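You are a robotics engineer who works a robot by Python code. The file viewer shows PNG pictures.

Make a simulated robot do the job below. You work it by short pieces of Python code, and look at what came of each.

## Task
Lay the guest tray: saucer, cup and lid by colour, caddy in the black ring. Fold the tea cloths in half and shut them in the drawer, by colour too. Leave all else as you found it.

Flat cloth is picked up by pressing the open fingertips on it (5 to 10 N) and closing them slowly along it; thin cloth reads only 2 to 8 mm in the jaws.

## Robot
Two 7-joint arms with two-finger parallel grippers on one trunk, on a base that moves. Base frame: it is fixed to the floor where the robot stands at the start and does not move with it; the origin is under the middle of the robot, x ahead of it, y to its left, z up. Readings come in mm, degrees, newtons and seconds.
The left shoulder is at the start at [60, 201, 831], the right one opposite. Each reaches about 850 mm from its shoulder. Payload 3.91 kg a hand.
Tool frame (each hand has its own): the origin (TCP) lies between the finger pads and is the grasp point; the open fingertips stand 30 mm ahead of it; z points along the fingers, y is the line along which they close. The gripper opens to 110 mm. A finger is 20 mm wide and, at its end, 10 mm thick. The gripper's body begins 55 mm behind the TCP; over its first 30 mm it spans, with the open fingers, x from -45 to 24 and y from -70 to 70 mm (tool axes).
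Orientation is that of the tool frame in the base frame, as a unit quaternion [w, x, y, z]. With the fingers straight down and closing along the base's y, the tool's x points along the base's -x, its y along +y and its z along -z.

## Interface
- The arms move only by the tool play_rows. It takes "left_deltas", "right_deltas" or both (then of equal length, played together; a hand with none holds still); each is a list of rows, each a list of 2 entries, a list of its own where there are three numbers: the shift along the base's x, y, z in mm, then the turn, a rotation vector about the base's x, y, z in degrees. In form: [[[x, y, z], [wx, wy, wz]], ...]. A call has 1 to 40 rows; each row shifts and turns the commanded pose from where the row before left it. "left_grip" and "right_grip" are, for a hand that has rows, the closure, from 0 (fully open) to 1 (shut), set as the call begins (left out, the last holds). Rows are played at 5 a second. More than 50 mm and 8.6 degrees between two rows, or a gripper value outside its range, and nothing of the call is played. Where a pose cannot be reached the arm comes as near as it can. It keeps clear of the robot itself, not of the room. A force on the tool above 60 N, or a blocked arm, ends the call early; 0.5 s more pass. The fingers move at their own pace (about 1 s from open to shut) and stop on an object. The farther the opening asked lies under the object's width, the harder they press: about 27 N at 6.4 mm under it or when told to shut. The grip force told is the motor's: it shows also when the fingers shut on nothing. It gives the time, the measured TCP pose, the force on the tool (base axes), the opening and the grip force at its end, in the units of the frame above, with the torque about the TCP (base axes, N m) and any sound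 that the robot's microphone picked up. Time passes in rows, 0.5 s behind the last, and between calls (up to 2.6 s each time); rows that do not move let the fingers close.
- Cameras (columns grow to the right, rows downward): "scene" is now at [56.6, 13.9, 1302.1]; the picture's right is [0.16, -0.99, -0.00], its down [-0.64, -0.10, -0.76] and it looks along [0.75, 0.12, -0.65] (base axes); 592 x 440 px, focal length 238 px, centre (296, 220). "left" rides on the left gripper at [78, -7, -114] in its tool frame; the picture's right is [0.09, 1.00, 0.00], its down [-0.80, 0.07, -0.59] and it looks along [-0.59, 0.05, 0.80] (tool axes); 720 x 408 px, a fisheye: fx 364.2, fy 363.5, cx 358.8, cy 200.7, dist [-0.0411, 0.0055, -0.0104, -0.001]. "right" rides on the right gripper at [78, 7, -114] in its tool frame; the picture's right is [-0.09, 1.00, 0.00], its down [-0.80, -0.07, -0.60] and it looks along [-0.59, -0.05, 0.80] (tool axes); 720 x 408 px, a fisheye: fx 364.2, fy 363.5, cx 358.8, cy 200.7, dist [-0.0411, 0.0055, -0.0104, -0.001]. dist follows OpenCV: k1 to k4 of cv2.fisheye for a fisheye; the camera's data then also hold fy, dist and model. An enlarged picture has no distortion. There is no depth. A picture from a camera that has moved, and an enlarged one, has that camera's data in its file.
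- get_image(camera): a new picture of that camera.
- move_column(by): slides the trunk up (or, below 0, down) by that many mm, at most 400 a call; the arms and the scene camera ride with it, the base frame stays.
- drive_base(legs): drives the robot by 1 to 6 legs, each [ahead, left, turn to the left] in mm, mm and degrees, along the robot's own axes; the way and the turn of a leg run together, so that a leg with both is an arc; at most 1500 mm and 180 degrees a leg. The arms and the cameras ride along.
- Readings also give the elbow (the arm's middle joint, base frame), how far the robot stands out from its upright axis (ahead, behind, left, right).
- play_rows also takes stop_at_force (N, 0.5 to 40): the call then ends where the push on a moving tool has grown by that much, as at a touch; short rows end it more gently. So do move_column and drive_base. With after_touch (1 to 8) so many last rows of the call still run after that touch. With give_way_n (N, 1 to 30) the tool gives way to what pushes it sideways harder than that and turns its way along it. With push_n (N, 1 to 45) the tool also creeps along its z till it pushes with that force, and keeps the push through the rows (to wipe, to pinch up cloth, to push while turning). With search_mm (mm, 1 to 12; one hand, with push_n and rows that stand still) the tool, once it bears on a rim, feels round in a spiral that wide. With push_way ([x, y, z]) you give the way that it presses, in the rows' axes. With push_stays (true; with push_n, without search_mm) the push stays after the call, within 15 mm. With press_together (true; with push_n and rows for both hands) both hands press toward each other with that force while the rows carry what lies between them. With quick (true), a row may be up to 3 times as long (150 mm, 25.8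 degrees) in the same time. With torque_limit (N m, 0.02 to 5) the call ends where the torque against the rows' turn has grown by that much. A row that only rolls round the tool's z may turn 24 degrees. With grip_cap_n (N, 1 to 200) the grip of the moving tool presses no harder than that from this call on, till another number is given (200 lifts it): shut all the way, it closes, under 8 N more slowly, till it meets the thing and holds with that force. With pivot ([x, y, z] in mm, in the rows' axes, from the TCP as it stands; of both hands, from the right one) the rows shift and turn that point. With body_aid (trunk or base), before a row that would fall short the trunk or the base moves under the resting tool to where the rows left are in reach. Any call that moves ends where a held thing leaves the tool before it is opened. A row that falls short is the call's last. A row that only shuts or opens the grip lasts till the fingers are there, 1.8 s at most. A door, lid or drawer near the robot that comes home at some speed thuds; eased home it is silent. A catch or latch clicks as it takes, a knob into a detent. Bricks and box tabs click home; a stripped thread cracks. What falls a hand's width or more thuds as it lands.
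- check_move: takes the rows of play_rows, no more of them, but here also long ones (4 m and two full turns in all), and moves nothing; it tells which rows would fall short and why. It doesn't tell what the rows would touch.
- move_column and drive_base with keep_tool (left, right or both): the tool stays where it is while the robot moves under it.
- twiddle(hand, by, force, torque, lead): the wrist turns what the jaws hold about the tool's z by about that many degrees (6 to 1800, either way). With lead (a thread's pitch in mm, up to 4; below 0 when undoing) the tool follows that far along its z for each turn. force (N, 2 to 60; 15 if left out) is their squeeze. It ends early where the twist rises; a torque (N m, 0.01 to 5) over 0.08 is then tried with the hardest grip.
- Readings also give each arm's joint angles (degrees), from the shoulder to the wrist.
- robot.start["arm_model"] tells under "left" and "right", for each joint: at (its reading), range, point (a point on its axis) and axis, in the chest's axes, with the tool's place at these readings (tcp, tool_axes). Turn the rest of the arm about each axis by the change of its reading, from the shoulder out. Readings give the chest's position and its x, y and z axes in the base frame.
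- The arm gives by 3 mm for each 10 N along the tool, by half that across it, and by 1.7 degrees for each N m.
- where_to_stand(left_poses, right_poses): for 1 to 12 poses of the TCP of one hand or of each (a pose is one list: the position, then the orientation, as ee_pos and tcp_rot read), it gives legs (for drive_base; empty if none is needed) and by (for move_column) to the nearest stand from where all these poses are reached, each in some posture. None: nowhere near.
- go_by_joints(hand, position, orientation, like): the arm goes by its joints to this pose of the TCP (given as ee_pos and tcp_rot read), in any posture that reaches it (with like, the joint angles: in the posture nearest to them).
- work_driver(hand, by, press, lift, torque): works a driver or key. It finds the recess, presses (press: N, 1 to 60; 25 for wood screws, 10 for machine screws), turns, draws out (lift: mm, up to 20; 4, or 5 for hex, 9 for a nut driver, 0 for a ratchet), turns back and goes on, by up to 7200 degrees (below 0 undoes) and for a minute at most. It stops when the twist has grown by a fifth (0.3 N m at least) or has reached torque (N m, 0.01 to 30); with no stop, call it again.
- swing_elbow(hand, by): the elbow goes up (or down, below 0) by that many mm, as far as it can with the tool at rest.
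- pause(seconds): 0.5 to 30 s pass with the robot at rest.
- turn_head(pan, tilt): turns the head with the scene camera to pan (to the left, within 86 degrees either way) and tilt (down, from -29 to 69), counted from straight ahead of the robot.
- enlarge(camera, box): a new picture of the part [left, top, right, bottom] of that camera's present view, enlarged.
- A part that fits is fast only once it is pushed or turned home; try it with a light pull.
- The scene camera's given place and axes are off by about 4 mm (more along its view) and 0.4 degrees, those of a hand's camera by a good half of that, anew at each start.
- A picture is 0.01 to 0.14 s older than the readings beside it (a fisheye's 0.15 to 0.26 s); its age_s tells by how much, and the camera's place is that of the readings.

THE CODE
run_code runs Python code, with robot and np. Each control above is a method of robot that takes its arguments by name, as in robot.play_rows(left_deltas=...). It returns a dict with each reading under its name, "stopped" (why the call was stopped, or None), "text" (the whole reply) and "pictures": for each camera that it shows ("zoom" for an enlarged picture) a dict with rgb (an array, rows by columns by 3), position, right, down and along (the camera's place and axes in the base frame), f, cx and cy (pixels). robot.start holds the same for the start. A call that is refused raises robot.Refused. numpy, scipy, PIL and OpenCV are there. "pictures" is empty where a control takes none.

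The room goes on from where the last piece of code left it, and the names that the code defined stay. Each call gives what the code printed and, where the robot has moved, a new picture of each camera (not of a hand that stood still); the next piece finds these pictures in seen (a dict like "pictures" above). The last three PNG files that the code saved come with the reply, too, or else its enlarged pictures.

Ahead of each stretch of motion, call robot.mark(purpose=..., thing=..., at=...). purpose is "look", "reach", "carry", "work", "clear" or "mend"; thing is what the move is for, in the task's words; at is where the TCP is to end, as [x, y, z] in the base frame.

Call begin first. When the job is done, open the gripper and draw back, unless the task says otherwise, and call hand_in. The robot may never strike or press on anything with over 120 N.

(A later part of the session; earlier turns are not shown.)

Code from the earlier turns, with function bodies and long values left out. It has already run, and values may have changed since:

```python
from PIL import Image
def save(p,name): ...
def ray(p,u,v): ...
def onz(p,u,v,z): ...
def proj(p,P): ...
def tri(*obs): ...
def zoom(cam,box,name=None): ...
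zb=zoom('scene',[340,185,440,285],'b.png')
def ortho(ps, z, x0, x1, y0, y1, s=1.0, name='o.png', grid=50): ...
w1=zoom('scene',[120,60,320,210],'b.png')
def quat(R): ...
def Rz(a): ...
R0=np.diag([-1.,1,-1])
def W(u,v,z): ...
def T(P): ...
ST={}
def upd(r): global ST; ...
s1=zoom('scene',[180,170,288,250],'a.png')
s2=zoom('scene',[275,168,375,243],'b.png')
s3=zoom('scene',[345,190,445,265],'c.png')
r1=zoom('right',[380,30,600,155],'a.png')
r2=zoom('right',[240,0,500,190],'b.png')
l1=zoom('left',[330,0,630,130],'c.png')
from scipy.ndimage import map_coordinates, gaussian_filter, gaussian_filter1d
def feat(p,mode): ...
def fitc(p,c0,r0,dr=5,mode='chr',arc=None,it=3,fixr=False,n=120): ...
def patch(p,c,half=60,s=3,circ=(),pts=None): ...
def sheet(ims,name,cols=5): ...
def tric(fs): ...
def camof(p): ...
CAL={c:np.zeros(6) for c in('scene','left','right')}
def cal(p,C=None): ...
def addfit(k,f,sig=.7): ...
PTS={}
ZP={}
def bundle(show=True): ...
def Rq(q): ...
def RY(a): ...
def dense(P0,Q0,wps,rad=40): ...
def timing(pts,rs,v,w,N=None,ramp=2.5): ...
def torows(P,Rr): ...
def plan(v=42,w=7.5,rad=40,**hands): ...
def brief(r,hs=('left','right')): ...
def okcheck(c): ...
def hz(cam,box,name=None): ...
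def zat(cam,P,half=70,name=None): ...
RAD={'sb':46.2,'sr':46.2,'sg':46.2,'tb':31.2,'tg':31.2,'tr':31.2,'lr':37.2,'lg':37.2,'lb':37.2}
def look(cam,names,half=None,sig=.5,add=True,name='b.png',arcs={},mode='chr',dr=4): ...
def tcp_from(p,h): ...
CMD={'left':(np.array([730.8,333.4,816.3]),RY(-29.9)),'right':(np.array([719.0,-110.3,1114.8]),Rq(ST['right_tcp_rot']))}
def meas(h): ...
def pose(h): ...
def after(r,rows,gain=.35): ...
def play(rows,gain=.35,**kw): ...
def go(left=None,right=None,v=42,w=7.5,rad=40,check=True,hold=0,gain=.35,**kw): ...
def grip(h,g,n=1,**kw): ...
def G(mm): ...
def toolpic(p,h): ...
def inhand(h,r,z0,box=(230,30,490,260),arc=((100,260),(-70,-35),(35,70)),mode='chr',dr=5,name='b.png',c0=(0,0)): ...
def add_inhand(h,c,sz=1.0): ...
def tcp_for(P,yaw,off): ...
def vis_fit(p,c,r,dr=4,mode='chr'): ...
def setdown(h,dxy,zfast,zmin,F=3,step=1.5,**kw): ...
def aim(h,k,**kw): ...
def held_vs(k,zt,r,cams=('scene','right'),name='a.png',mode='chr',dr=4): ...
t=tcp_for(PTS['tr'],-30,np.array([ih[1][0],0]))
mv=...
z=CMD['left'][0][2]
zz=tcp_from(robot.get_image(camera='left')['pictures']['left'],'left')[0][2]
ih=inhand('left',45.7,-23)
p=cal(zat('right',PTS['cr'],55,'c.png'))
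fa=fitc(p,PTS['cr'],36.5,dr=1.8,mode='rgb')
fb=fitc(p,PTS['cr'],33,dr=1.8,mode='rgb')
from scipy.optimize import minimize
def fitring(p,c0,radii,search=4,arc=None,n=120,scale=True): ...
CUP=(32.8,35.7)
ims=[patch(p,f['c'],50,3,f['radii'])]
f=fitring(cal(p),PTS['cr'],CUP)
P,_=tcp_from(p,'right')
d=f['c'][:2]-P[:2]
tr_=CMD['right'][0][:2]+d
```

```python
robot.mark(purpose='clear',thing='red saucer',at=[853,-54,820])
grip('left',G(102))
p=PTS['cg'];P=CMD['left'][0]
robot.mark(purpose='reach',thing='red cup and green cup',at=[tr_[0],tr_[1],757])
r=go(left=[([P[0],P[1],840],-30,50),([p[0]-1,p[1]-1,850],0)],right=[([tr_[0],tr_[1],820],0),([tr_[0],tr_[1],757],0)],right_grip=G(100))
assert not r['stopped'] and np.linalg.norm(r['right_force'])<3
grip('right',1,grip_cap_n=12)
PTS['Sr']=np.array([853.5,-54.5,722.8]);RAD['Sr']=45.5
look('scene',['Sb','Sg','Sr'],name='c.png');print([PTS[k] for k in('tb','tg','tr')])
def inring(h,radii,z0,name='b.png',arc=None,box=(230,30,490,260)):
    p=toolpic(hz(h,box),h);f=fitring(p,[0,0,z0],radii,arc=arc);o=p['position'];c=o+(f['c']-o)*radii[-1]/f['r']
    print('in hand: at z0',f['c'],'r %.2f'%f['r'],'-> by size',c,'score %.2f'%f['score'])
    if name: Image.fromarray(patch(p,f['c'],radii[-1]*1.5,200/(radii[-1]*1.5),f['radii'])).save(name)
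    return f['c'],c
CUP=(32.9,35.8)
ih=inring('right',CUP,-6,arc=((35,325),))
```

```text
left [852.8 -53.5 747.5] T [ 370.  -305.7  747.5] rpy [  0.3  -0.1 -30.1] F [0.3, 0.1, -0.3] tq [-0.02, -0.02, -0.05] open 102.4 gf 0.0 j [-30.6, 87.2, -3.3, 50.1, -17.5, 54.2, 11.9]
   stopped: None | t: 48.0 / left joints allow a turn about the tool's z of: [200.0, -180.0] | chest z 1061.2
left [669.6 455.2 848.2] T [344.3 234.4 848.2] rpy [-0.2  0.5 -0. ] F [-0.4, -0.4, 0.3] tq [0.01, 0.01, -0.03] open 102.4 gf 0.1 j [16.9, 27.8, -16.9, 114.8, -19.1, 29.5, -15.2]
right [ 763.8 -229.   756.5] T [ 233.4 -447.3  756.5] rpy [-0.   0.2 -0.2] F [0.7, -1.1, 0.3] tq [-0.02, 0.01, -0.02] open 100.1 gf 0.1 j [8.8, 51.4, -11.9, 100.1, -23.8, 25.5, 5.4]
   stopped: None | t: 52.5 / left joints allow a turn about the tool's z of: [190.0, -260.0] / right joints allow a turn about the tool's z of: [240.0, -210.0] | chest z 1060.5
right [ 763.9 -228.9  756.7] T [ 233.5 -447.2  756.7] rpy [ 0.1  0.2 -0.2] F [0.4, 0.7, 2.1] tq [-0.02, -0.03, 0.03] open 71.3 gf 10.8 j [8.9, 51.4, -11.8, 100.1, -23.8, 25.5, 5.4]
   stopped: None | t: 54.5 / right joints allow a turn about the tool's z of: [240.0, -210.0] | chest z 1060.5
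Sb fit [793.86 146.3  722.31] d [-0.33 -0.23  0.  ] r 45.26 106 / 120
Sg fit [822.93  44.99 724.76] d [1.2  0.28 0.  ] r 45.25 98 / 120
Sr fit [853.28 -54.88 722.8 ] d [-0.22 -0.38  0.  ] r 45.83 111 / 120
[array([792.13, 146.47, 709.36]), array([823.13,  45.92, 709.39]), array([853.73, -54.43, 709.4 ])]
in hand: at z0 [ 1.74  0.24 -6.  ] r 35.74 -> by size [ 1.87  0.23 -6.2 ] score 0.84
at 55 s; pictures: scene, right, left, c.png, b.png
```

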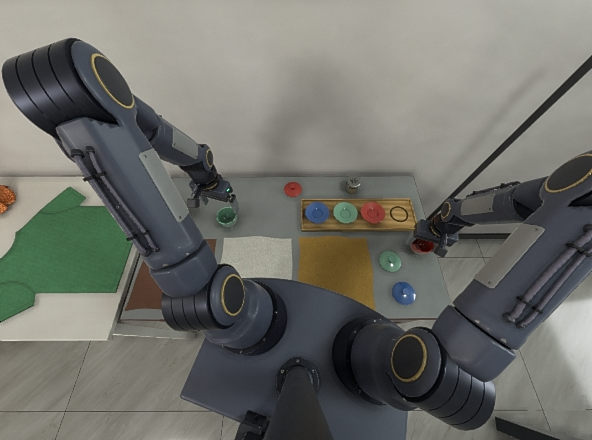

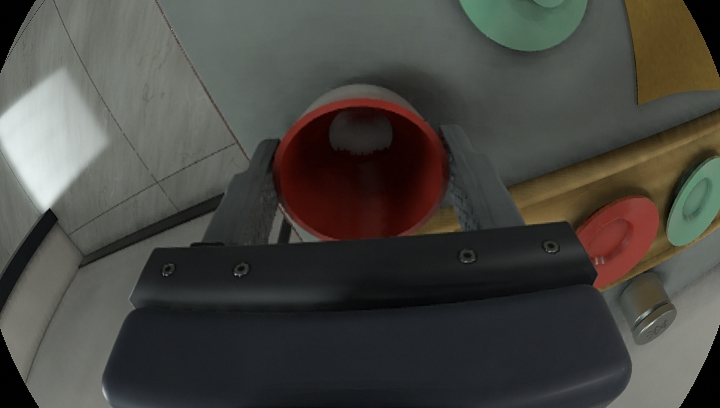

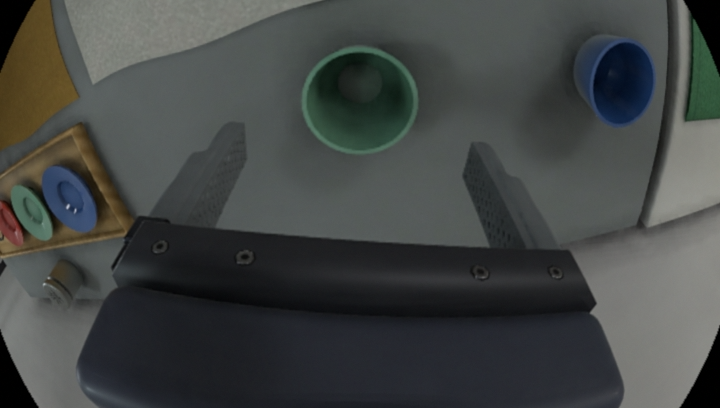

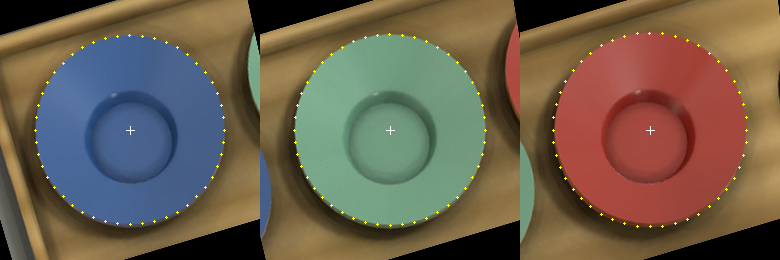

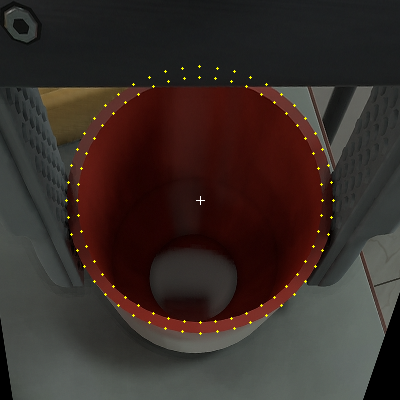

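```python
for k in('Sb','Sg','Sr'): ZP[k]=(722.7,.5)
n=add_inhand('right',ih[1],1.0);bundle(False);print(CAL,PTS[n],[PTS[k] for k in('Sb','Sg','Sr','tb','tg','tr')])
t=tcp_for(PTS['Sr'],0,PTS[n][:2]*[1,0]);print(t)
robot.mark(purpose='carry',thing='red cup',at=[t[0],t[1],770])
P=CMD['right'][0]
go(right=[([P[0],P[1],815],0,30),([t[0],t[1],815],0,25),([t[0],t[1],783],0)],v=32)
ih=inring('right',CUP,-6,arc=((35,325),))
def cup_vs(k,h,zt,cams=('scene',),name='a.png',radii=None):
    radii=radii or CUP;c=np.array([PTS[k][0],PTS[k][1],zt]);ims=[]
    for cam in cams:
        f=fitring(cal(zat(cam,c,60)),c,radii,scale=False);print(cam,'off',f['c'][:2]-PTS[k][:2],'score %.2f'%f['score']);ims.append(patch(f['p'],f['c'],55,4,f['radii']))
    sheet(ims,name)
def tcp_est(h):
    a=np.array(ST[h+'_ee_pos']);b=tcp_from(robot.get_image(camera=h)['pictures'][h],h)[0];return (a+b)/2
e=tcp_est('right');print('tcp',e,'off',e[:2]-t,CMD['right'][0])
cup_vs('Sr','right',e[2]+ih[1][2])
```

```text
{'scene': array([-2.63,  0.18, -0.04,  0.06, -0.16,  0.03]), 'left': array([ 0.18, -2.11, -0.97,  0.01,  0.09, -0.25]), 'right': array([ 0.07,  0.62, -1.27,  0.09, -0.29, -0.08])} [ 1.96  0.01 -6.2 ] [array([793.88, 146.29, 722.59]), array([823.11,  44.83, 722.87]), array([853.22, -54.96, 722.7 ]), array([792.32, 146.48, 708.92]), array([823.35,  45.87, 708.95]), array([854.  , -54.53, 708.96])]
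[851.26 -54.96]
right [851.4 -55.3 784.7] T [ 368.2 -307.   784.7] rpy [ 0.1 -0.1 -0.1] F [-0.6, -1.0, -0.7] tq [0.02, 0.01, 0.03] open 71.3 gf 10.4 j [-11.7, 62.2, -9.3, 82.3, -18.3, 39.6, 21.7]
   stopped: None | t: 57.1 / right joints allow a turn about the tool's z of: [200.0, -220.0] | chest z 1060.5
in hand: at z0 [ 1.81  0.03 -6.  ] r 35.75 -> by size [ 1.92  0.02 -6.16] score 0.78
tcp [851.43 -55.07 783.78] off [ 0.17 -0.11] [851.31 -55.08 783.6 ]
scene off [-2.06  0.08] score 0.48
at 57 s; pictures: scene, right, b.png, a.png
```

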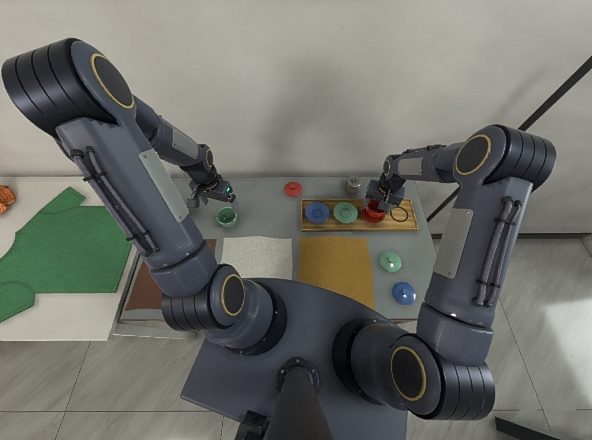

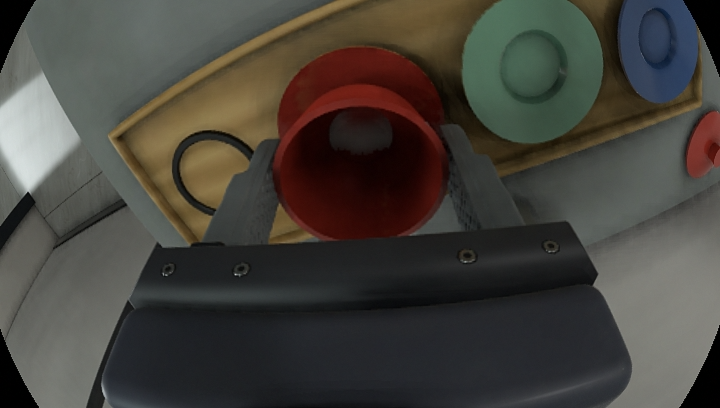

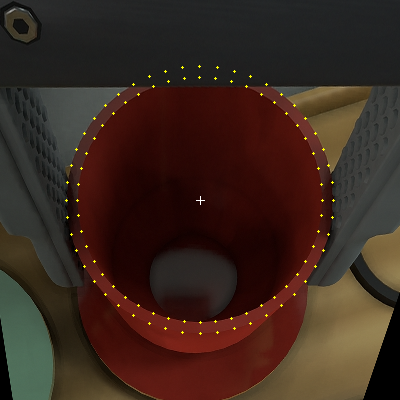

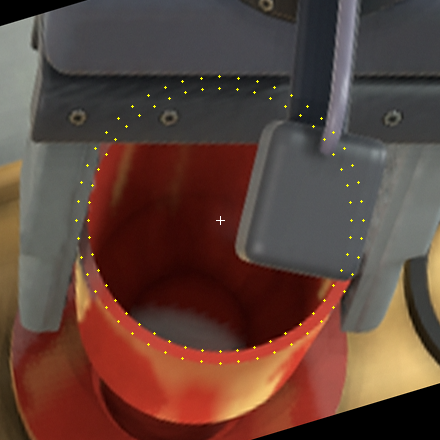

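```python
def under(h,k,r,yaw,ihc,span=55,mode='chr',name='c.png',dr=3):
    p=cal(hz(h,(230,0,490,230)));f=fitc(p,PTS[k],r,dr=dr,arc=((180+yaw-span,180+yaw+span),),fixr=True,mode=mode)
    P,Q=tcp_from(p,h);obj=P+Q@R0@np.array(ihc)
    print('target by hand cam',f['c'],f['n'],'/',f['N'],'held',obj,'off',obj[:2]-f['c'][:2])
    if name: Image.fromarray(patch(p,f['c'],r*1.4,200/(r*1.4),[r])).save(name)
    return obj[:2]-f['c'][:2]
o=under('right','Sr',45.6,0,ih[1])
d=-(o*.6+np.array([-1,0])*.4);print(d)
if np.linalg.norm(d)<3:
    r=setdown('right',d,775,763,F=4);print(tcp_est('right'))
    ih=inring('right',CUP,-6,arc=((35,325),));o=under('right','Sr',45.6,0,ih[1],span=45)
```

```text
target by hand cam [855.76 -54.82 722.7 ] 36 / 36 held [853.38 -54.79 776.7 ] off [-2.38  0.03]
[ 1.83 -0.02]
right [853.4 -54.5 773.2] T [ 370.3 -306.8  773.2] rpy [ 0.1 -0.1 -0.1] F [-0.6, -0.8, -0.4] tq [-0.04, -0.01, -0.01] open 71.3 gf 10.2 j [-11.2, 63.9, -9.4, 81.2, -18.3, 38.9, 21.6]
   stopped: stopped in row 6 (right hand): the force on the tool changed by as much as was asked; the commanded pose now lies on the row's line, as far along as the tool got | t: 58.9 / right joints allow a turn about the tool's z of: [200.0, -220.0] / stopped in row 6 (right hand): the force on the tool changed by as much as was asked; the commanded pose now lies on the row's line, as far along as the tool got | chest z 1060.4
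[853.17 -54.16 773.05]
in hand: at z0 [ 1.81  0.01 -6.  ] r 35.68 -> by size [ 2.07 -0.01 -6.39] score 0.78
target by hand cam [855.85 -54.22 722.7 ] 30 / 30 held [855.02 -53.82 766.5 ] off [-0.83  0.4 ]
at 59 s; pictures: scene, right, b.png, c.png
```

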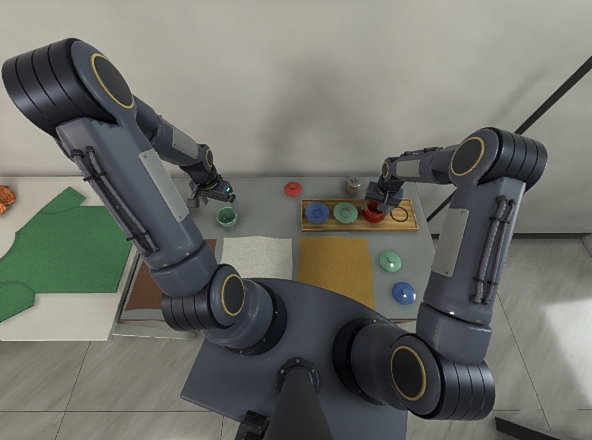

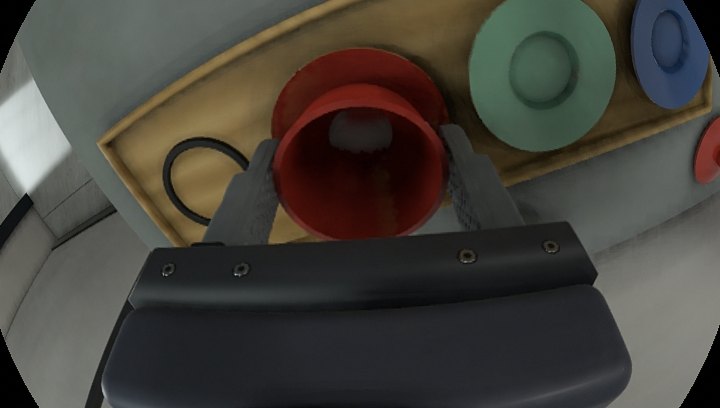

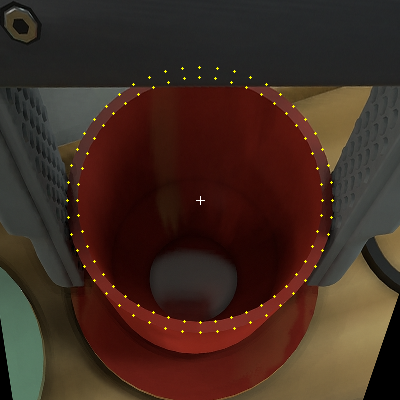

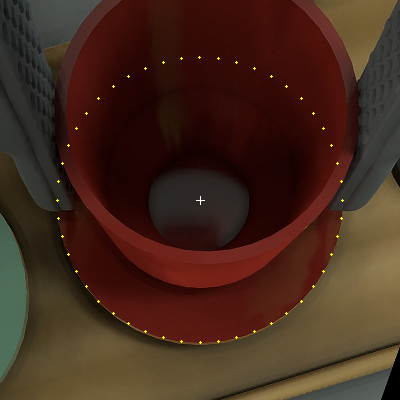

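```python
def aimring(h,k,radii,name='a.png'):
    p=cal(zat(h,PTS[k],radii[-1]*1.5));f=fitring(p,PTS[k],radii);P,_=tcp_from(p,h);d=f['c'][:2]-P[:2]
    print(k,f['c'],'r %.2f'%f['r'],'rel',d,'score %.2f'%f['score'])
    if name: Image.fromarray(patch(p,f['c'],radii[-1]*1.5,150/(radii[-1]*1.5),f['radii'])).save(name)
    return CMD[h][0][:2]+d,f
tl,f=aimring('left','cg',CUP,None);assert abs(f['r']-35.8)<.6
robot.mark(purpose='clear',thing='red cup',at=[853,-54,840])
grip('right',G(88))
p=PTS['lg'];P=CMD['right'][0]
robot.mark(purpose='reach',thing='green cup and green lid',at=[tl[0],tl[1],757])
r=go(right=[([P[0],P[1],860],0,45),([p[0],p[1],830],0)],left=[([tl[0],tl[1],815],0),([tl[0],tl[1],757],0)],left_grip=G(96))
assert not r['stopped'] and np.linalg.norm(r['left_force'])<3
grip('left',1,grip_cap_n=12)
ih=inring('left',CUP,-6,arc=((35,325),))
PTS['Cr']=np.array([853.5,-54.5,767]);cup_vs('Sr','right',767,name='c.png')
zl=zat('right',PTS['lg']+[0,0,10],55,'a.png')
```

```text
cg [670.09 456.11 750.73] r 36.00 rel [-0.05  0.12] score 0.72
right [853.4 -55.  772.7] T [ 370.2 -307.3  772.7] rpy [ 0.   0.  -0.1] F [-0.2, 0.5, 0.1] tq [0.01, 0.01, 0.01] open 88.3 gf 0.0 j [-11.2, 64.0, -9.4, 81.1, -18.3, 38.9, 21.5]
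   stopped: None | t: 59.6 / right joints allow a turn about the tool's z of: [200.0, -220.0] | chest z 1060.5
left [670.1 455.6 756. ] T [344.9 234.6 756. ] rpy [-0.5  0.5 -0.1] F [0.3, -0.2, -0.7] tq [0.01, -0.01, 0.07] open 96.2 gf 0.0 j [21.7, 43.5, -16.8, 112.0, -19.1, 15.9, -14.9]
right [ 687.2 -140.9  831. ] T [ 186.1 -340.6  831. ] rpy [ 0.   0.  -0.1] F [-0.1, 0.2, 0.8] tq [0.03, -0.03, 0.01] open 88.3 gf 0.1 j [-11.4, 38.1, -17.7, 122.0, -25.0, 22.1, 20.8]
   stopped: None | t: 61.9 / left joints allow a turn about the tool's z of: [200.0, -260.0] / right joints allow a turn about the tool's z of: [230.0, -230.0] | chest z 1060.5
left [670.1 455.6 756.5] T [344.9 234.6 756.5] rpy [-0.2  0.2 -0. ] F [-0.3, 0.1, 2.6] tq [-0.04, -0.03, 0.01] open 71.7 gf 10.1 j [21.6, 43.4, -16.8, 112.1, -19.1, 15.8, -14.9]
   stopped: None | t: 63.9 / left joints allow a turn about the tool's z of: [200.0, -260.0] | chest z 1060.5
in hand: at z0 [ 1.79 -0.2  -6.  ] r 36.51 -> by size [ 0.19 -0.34 -3.68] score 0.66
scene off [-0.71  0.34] score 0.74
at 64 s; pictures: scene, right, left, b.png, c.png, a.png
```

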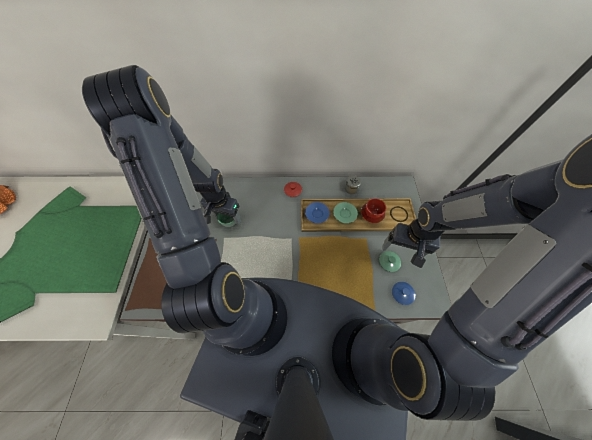

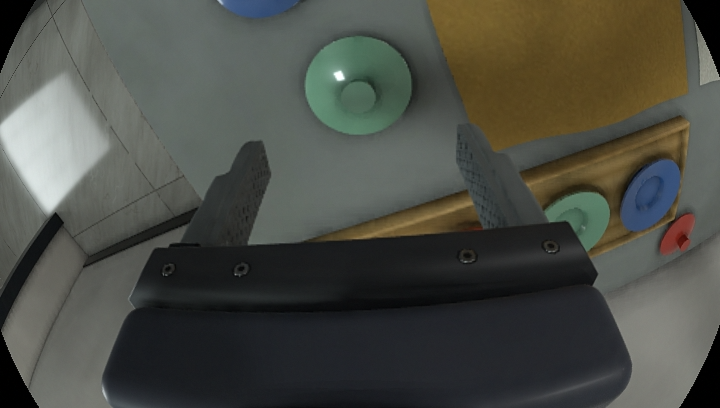

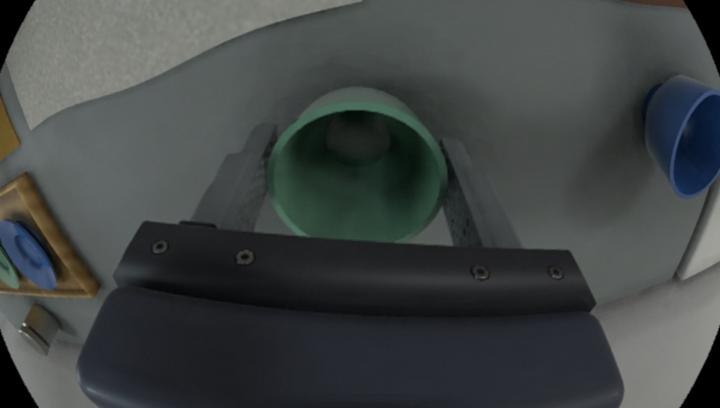

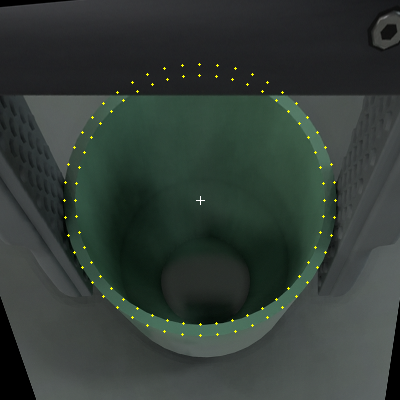

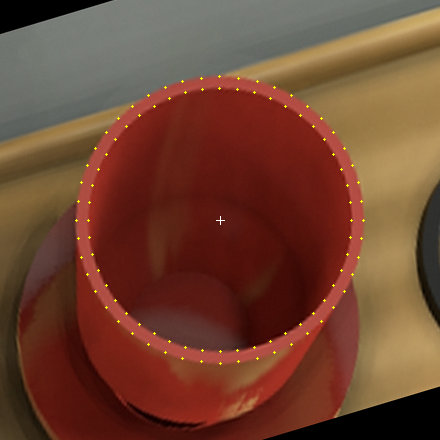

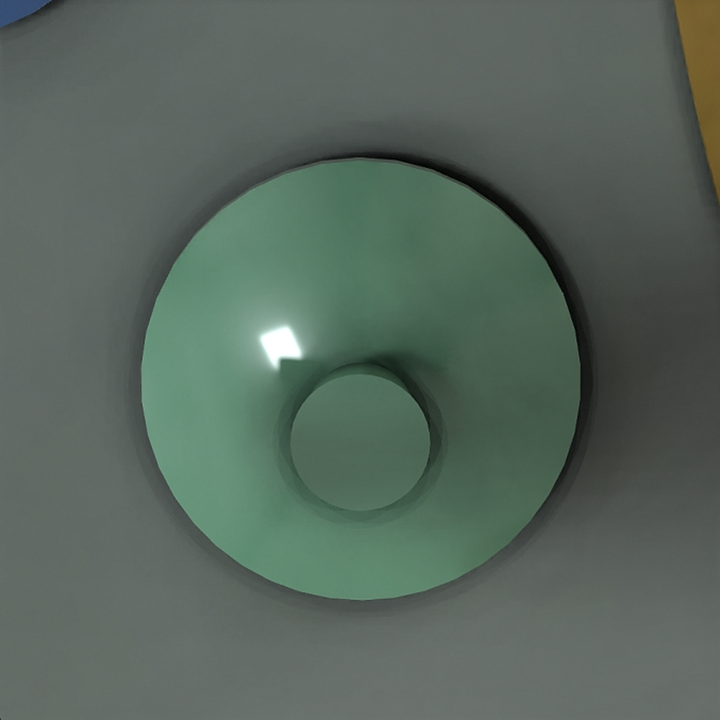

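```python
def place_cup(h,k,yaw0,yaw,ih,thing,zgrasp):
    t=tcp_for(PTS[k],yaw,ih[1][:2]*[1,0])+np.array([.5,0]);P=CMD[h][0];zs=zgrasp+16.4
    robot.mark(purpose='carry',thing=thing,at=[t[0],t[1],zs])
    go(**{h:[([P[0],P[1],820],yaw0,35),([t[0],t[1],818],yaw,28),([t[0],t[1],zs+11],yaw)]},v=36)
    ih=inring(h,CUP,-5,arc=((35,325),));o=under(h,k,45.6,yaw,ih[1])
    e=tcp_est(h);print('tcp',e,'off',e[:2]-t);cup_vs(k,h,e[2]+ih[1][2])
    return o,zs,ih
o,zs,ih=place_cup('left','Sg',0,-30,ih,'green cup',756.3)
```

```text
left [826.7  42.7 783.5] T [ 373.4 -206.   783.5] rpy [  0.1  -0.1 -30. ] F [0.6, -0.4, -0.5] tq [-0.03, -0.03, 0.01] open 71.7 gf 10.1 j [-27.1, 70.5, -7.5, 76.1, -16.8, 42.9, 7.6]
   stopped: None | t: 68.4 / left joints allow a turn about the tool's z of: [200.0, -210.0] | chest z 1060.2
in hand: at z0 [ 1.11 -0.26 -5.  ] r 36.21 -> by size [ 0.18 -0.34 -3.64] score 0.73
target by hand cam [823.62  44.42 722.87] 36 / 36 held [826.17  42.09 779.89] off [ 2.56 -2.33]
tcp [826.44  42.59 783.52] off [ 3.   -2.33]
scene off [ 2.95 -2.49] score 0.34
at 68 s; pictures: scene, left, b.png, c.png, a.png
```

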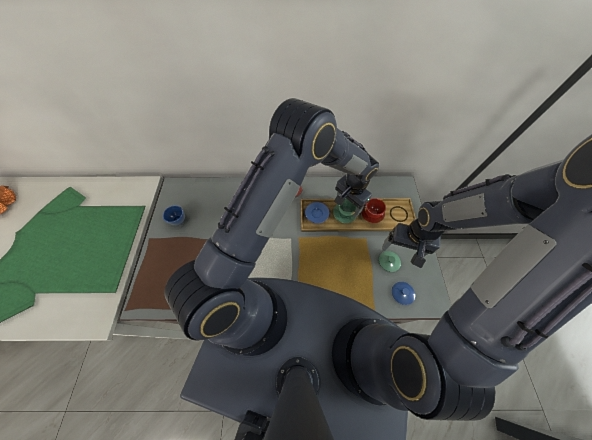

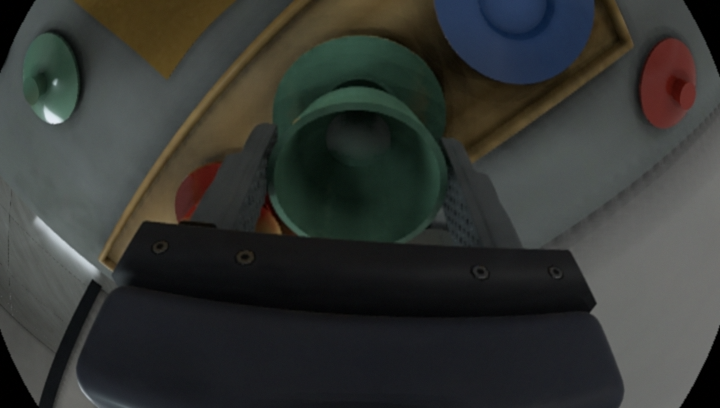

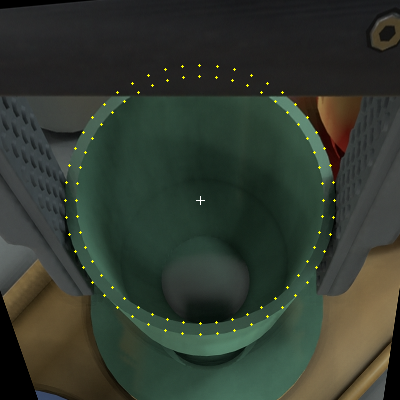

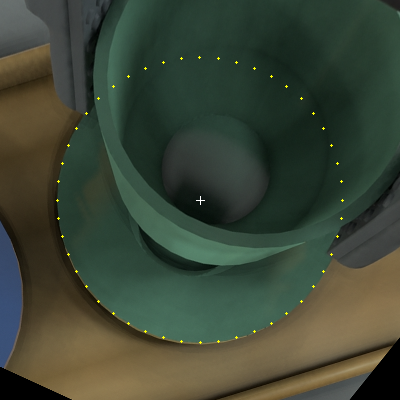

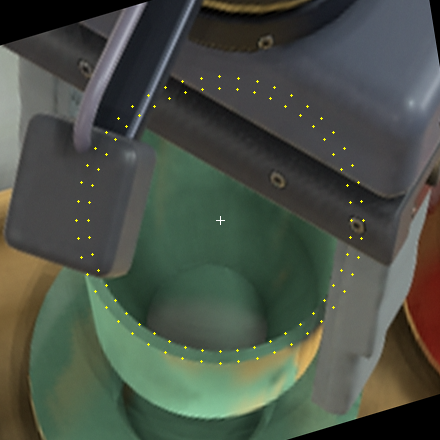

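```python
r=setdown('left',[-2.6,2.3],776,765,F=4);e=tcp_est('left');print(e,zs)
ih=inring('left',CUP,-4,arc=((35,325),));o=under('left','Sg',45.6,-30,ih[1],span=45)
assert r['stopped'] and abs(e[2]-zs)<2 and np.linalg.norm(o)<2.5
robot.mark(purpose='clear',thing='green cup',at=[823,45,850])
grip('left',G(88))
p=PTS['cb'];P=CMD['left'][0]
robot.mark(purpose='reach',thing='blue cup',at=[p[0],p[1],757])
r=go(left=[([P[0],P[1],865],-30,45),([p[0],p[1],845],30)])
tl,f=aimring('left','cb',CUP,'b.png');cup_vs('Sg','left',767)
```

```text
left [822.8  47.9 771.1] T [ 371.1 -199.9  771.1] rpy [  0.1  -0.1 -30. ] F [0.4, 0.7, -0.6] tq [-0.06, 0.0, 0.0] open 71.7 gf 10.0 j [-26.8, 71.3, -7.8, 77.2, -17.0, 41.0, 7.8]
   stopped: stopped in row 7 (left hand): the force on the tool changed by as much as was asked; the commanded pose now lies on the row's line, as far along as the tool got | t: 70.4 / left joints allow a turn about the tool's z of: [200.0, -210.0] / stopped in row 7 (left hand): the force on the tool changed by as much as was asked; the commanded pose now lies on the row's line, as far along as the tool got | chest z 1060.1
[822.37  47.78 771.45] 772.6999999999999
in hand: at z0 [ 0.36 -0.36 -4.  ] r 35.83 -> by size [ 0.29 -0.36 -3.89] score 0.74
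target by hand cam [823.3   45.87 722.87] 30 / 30 held [822.02  47.2  767.9 ] off [-1.28  1.33]
left [820.5  46.4 771.8] T [ 368.5 -200.7  771.8] rpy [  0.1   0.  -30. ] F [0.0, 0.2, -0.8] tq [0.02, 0.02, -0.01] open 87.9 gf 0.2 j [-26.9, 71.4, -7.7, 77.0, -17.0, 41.2, 7.8]
   stopped: None | t: 71.2 / left joints allow a turn about the tool's z of: [200.0, -210.0] | chest z 1060.2
left [623.8 645.6 844.3] T [356.5 429.9 844.3] rpy [-0.   0.4 30.1] F [0.4, -0.3, 0.3] tq [-0.01, -0.01, -0.02] open 87.9 gf 0.0 j [41.3, 32.1, -19.1, 92.5, -1.5, 40.1, -24.8]
   stopped: None | t: 76.3 / left joints allow a turn about the tool's z of: [180.0, -240.0] | chest z 1060.1
cb [623.4  644.63 750.8 ] r 36.18 rel [-0.67 -1.44] score 0.76
scene off [-0.84  0.86] score 0.75
at 76 s; pictures: scene, left, c.png, b.png, a.png
```

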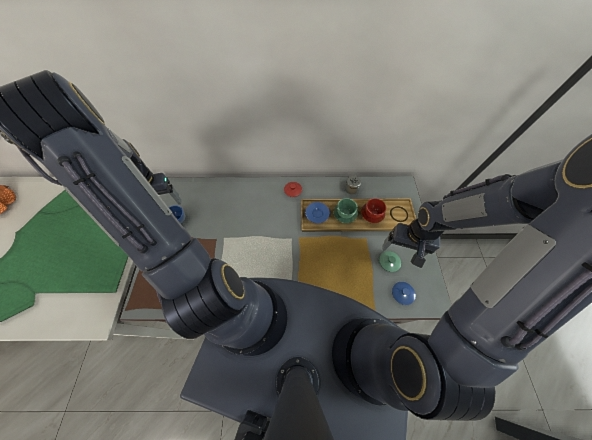

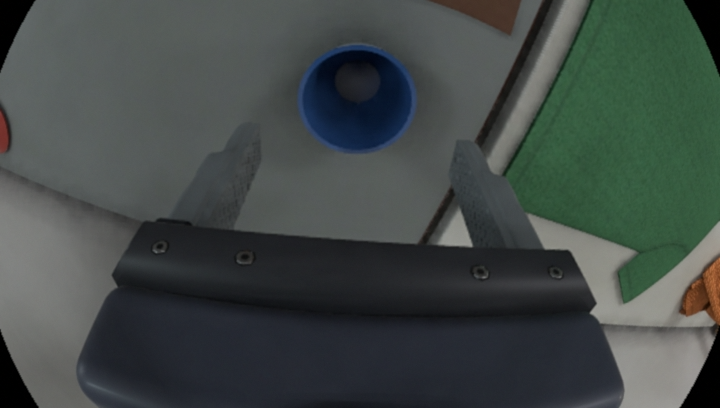

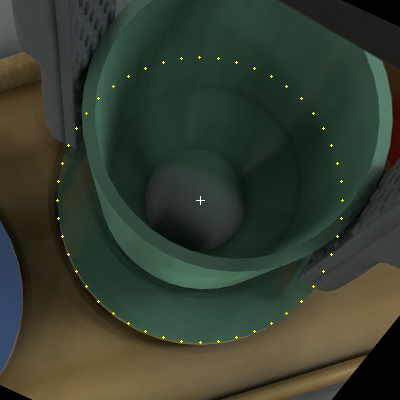

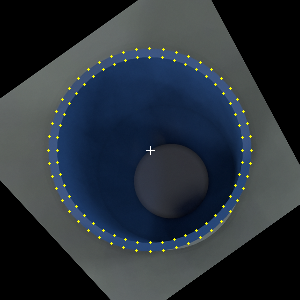

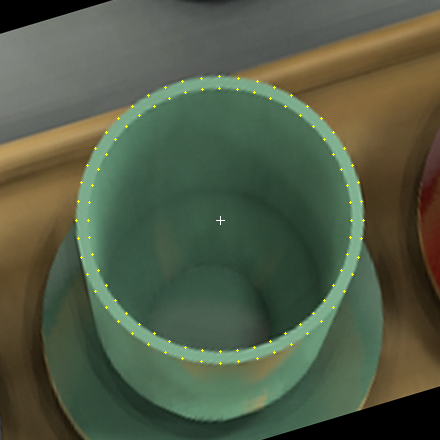

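```python
r=go(left=[([tl[0],tl[1],815],30),([tl[0],tl[1],757],30)],left_grip=G(94),v=28)
assert not r['stopped'] and np.linalg.norm(r['left_force'])<3
grip('left',1,grip_cap_n=12);zg=tcp_est('left')[2]
ih=inring('left',CUP,-5,arc=((35,325),));assert abs(ih[1][0])<4 and 69<ST['left_opening']<74
o,zs,ih=place_cup('left','Sb',30,-30,ih,'blue cup',zg)
```

```text
left [618.8 644.2 756. ] T [351.3 430.  756. ] rpy [-0.3 -0.1 30.1] F [-0.6, 0.5, 0.3] tq [-0.02, 0.01, 0.01] open 93.9 gf 0.0 j [46.6, 43.6, -16.1, 90.8, 1.0, 29.8, -27.3]
   stopped: None | t: 77.9 / left joints allow a turn about the tool's z of: [190.0, -240.0] | chest z 1060.1
left [618.3 643.9 755.8] T [350.7 429.9 755.8] rpy [ 0.   0.1 30.1] F [0.6, -0.5, 0.4] tq [-0.04, 0.02, -0.03] open 72.0 gf 10.3 j [46.3, 43.6, -16.4, 90.9, 0.8, 29.7, -27.0]
   stopped: None | t: 80.0 / left joints allow a turn about the tool's z of: [190.0, -240.0] | chest z 1060.1
in hand: at z0 [ 2.74 -0.4  -5.  ] r 36.19 -> by size [ 1.84 -0.47 -3.72] score 0.77
left [789.5 149.6 784.4] T [369.2 -92.9 784.4] rpy [ -0.2  -0.1 -30. ] F [0.0, 1.6, -0.8] tq [-0.04, 0.03, -0.01] open 72.0 gf 9.9 j [-20.9, 60.0, -12.1, 94.9, -16.7, 31.8, -0.8]
   stopped: None | t: 85.0 / left joints allow a turn about the tool's z of: [200.0, -230.0] | chest z 1059.5
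in hand: at z0 [ 2.72 -0.37 -5.  ] r 36.16 -> by size [ 1.91 -0.43 -3.83] score 0.70
target by hand cam [792.91 146.97 722.59] 36 / 36 held [790.52 147.1  780.5 ] off [-2.39  0.13]
tcp [789.3  149.02 784.37] off [-3.49  1.81]
scene off [-2.69  0.12] score 0.42
at 85 s; pictures: scene, left, b.png, c.png, a.png
```

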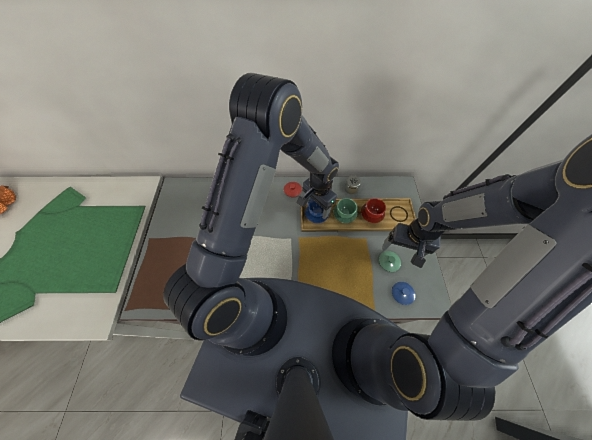

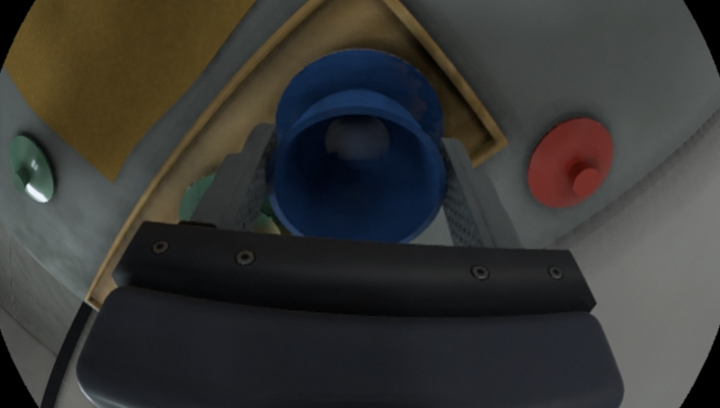

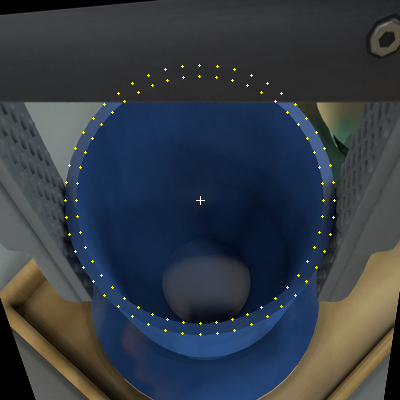

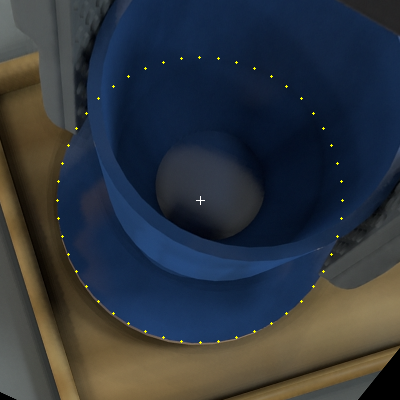

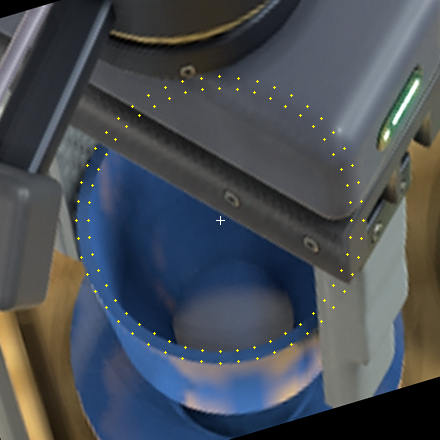

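```python
r=setdown('left',[1.8,-.2],776,765,F=4);e=tcp_est('left');print(e,zs)
ih=inring('left',CUP,-4,arc=((35,325),));o=under('left','Sb',45.6,-30,ih[1],span=45)
assert r['stopped'] and abs(e[2]-zs)<2 and np.linalg.norm(o)<2.5
robot.mark(purpose='clear',thing='blue cup',at=[793,146,850])
grip('left',G(88))
p=PTS['lr'];P=CMD['left'][0]
robot.mark(purpose='reach',thing='red lid',at=[p[0],p[1],745])
r=go(left=[([P[0],P[1],850],-30,35),([p[0]-2,p[1],825],12)])
cup_vs('Sb','left',767)
zr=zat('left',PTS['lr']+[0,0,10],55,'b.png')
ims=[]
for k,l in(('lr',[(zr,),(s2,107,107),(r1,590,473),(l1,58,503)]),('lg',[(zl,360,442),(r2,263,161),(zb,211,219),(s3,279,408)])):
    fs=[]
    for q in l:
        p=cal(q[0]);c=onz(p,q[1],q[2],728) if len(q)>1 else np.r_[PTS[k][:2],728]
        f=fitring(p,c,(10.5,),search=2.4 if len(q)>1 else 4);fs.append(f);ims.append(patch(p,f['c'],45,3,f['radii']))
    print(k,tric(fs),PTS[k])
sheet(ims,'c.png',4)
```

```text
left [791.6 146.7 771.5] T [370.3 -96.3 771.5] rpy [ -0.2  -0.1 -30. ] F [0.4, -0.4, -0.7] tq [0.06, -0.01, 0.01] open 72.0 gf 10.1 j [-20.4, 62.2, -12.1, 93.7, -16.8, 30.7, -0.8]
   stopped: stopped in row 8 (left hand): the force on the tool changed by as much as was asked; the commanded pose now lies on the row's line, as far along as the tool got | t: 87.0 / left joints allow a turn about the tool's z of: [200.0, -230.0] / stopped in row 8 (left hand): the force on the tool changed by as much as was asked; the commanded pose now lies on the row's line, as far along as the tool got | chest z 1059.4
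[792.08 146.57 771.27] 771.6297994317281
in hand: at z0 [ 1.96 -0.43 -4.  ] r 35.79 -> by size [ 1.98 -0.43 -4.03] score 0.70
target by hand cam [794.05 145.49 722.59] 30 / 30 held [794.04 145.05 767.01] off [-0.01 -0.44]
left [792.6 145.8 770.7] T [371.  -97.5 770.7] rpy [ -0.2  -0.1 -30. ] F [-0.5, -0.7, 0.6] tq [-0.02, 0.03, 0.0] open 88.1 gf 0.1 j [-20.4, 62.3, -12.1, 93.4, -16.7, 31.0, -0.8]
   stopped: None | t: 87.6 / left joints allow a turn about the tool's z of: [200.0, -230.0] | chest z 1059.5
left [881.5 270.2 825.3] T [492.6  -4.7 825.3] rpy [ 0.2  0.1 12.2] F [0.0, 0.8, 0.2] tq [-0.02, 0.0, 0.05] open 88.1 gf 0.0 j [-10.5, 58.3, -19.7, 76.9, -4.8, 46.5, 15.5]
   stopped: None | t: 90.1 / left joints allow a turn about the tool's z of: [220.0, -190.0] | chest z 1059.5
scene off [-0.45 -1.4 ] score 0.72
lr (array([882.01, 270.55, 724.71]), [0.8, 0.6, 0.3, 0.1], [np.float64(11.1), np.float64(11.0), np.float64(10.9), np.float64(10.9)]) [881.86 270.83 703.11]
lg (array([ 688.14, -142.99,  724.34]), [0.5, 0.2, 0.5, 1.0], [np.float64(11.0), np.float64(11.0), np.float64(10.9), np.float64(11.0)]) [ 688.36 -143.09  703.12]
at 90 s; pictures: scene, left, a.png, b.png, c.png
```

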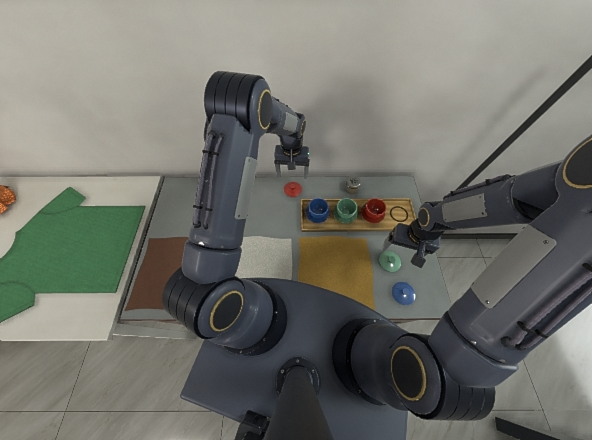

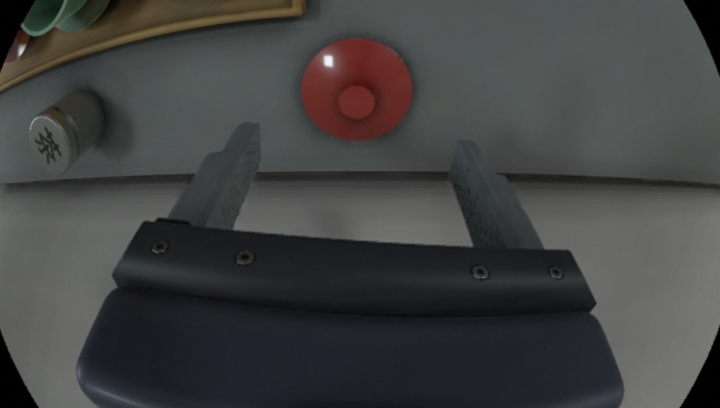

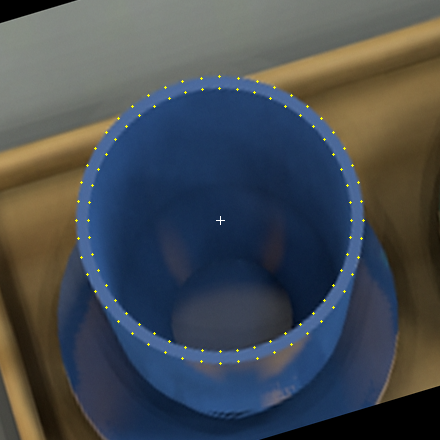

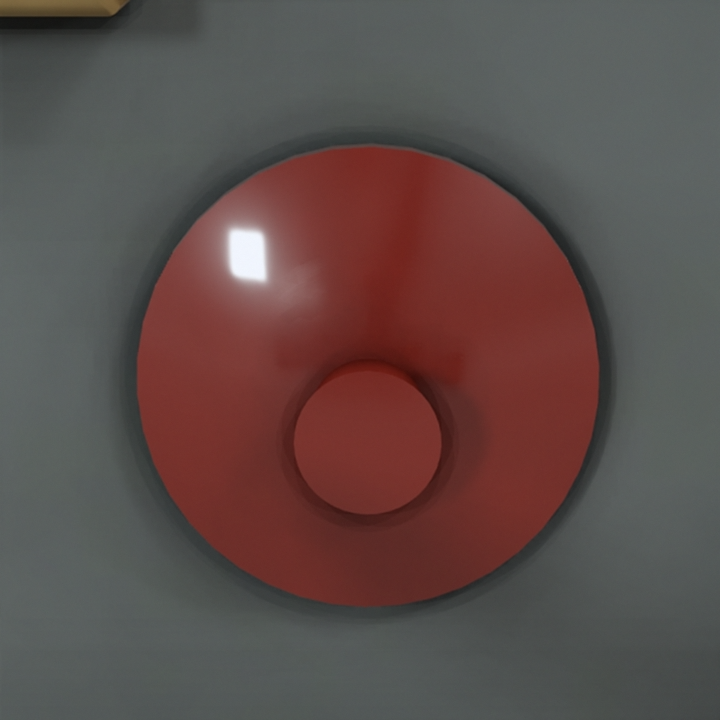

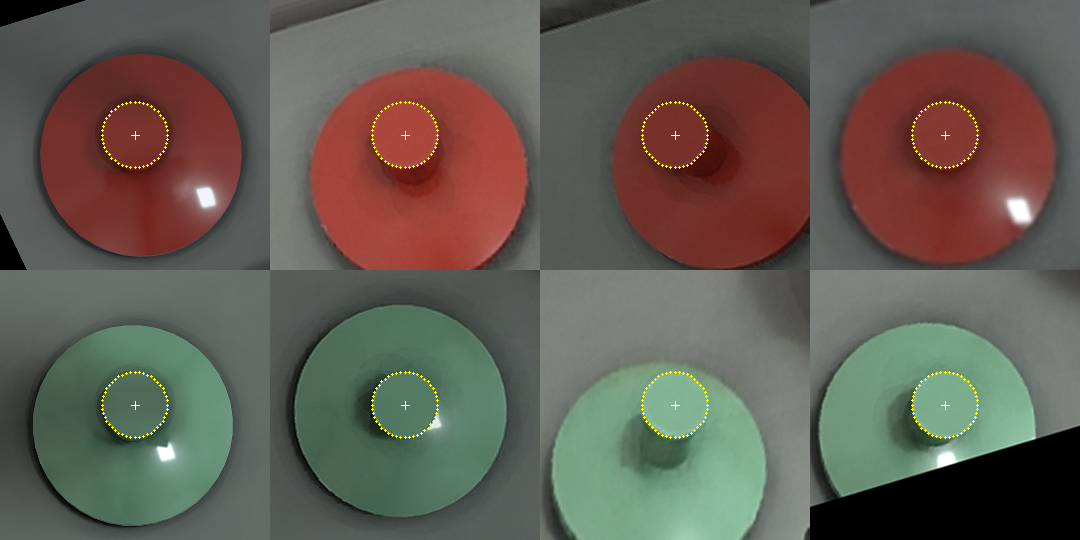

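```python
RAD.update(lr=37.1,lg=37.1,lb=37.1)
tl=aim('left','lr');tr_=aim('right','lg');print(tl,tr_)
robot.mark(purpose='reach',thing='red lid and green lid',at=[tl[0],tl[1],745.5])
r=go(left=[([tl[0],tl[1],790],12),([tl[0],tl[1],746],12)],right=[([tr_[0],tr_[1],790],0),([tr_[0],tr_[1],746],0)],left_grip=G(45),right_grip=G(45),v=20)
assert not r['stopped'] and np.linalg.norm(r['left_force'])<3 and np.linalg.norm(r['right_force'])<3
el,er=tcp_est('left'),tcp_est('right');print(el,er)
def inlid(h,name='b.png'):
    return inhand(h,37.1,-42.5,box=(260,40,460,240),arc=((115,245),(-45,45)),name=name,dr=4)
ihl=inlid('left','a.png');ihr=inlid('right','b.png')
```

```text
lr fit [882.88 270.14 703.11] d [ 1.02 -0.7   0.  ] r 37.63 120 / 120
rel [ 1.82 -0.15]
lg fit [ 688.62 -141.81  703.12] d [0.26 1.28 0.  ] r 37.32 120 / 120
rel [ 2.15 -0.89]
[882.26 270.46] [ 690.11 -143.21]
left [881.7 270.5 745.5] T [492.8  -4.4 745.5] rpy [ 0.   0.1 11.9] F [-0.2, -0.1, -0.4] tq [-0.03, 0.02, -0.03] open 51.9 gf 0.1 j [-6.6, 68.1, -18.7, 73.5, -4.4, 39.2, 14.9]
right [ 688.4 -143.1  745.5] T [ 186.6 -343.   745.5] rpy [-0.2 -0.  -0.3] F [-1.2, 0.5, 0.2] tq [0.0, 0.01, -0.01] open 52.2 gf 0.0 j [-8.7, 54.4, -20.3, 118.2, -25.6, 8.6, 22.1]
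   stopped: None | t: 92.1 / left joints allow a turn about the tool's z of: [220.0, -190.0] / right joints allow a turn about the tool's z of: [240.0, -240.0] | chest z 1059.5
[882.13 270.57 744.73] [ 688.48 -143.14  745.84]
in hand: at z0 [  0.69  -0.05 -42.5 ] r 38.20 -> by size [ -1.64  -0.25 -38.  ] 73 / 73 rms 0.01
in hand: at z0 [  1.12   1.03 -42.5 ] r 37.53 -> by size [  0.2    1.1  -40.67] 73 / 73 rms 0.10
at 92 s; pictures: scene, right, left, a.png, b.png
```

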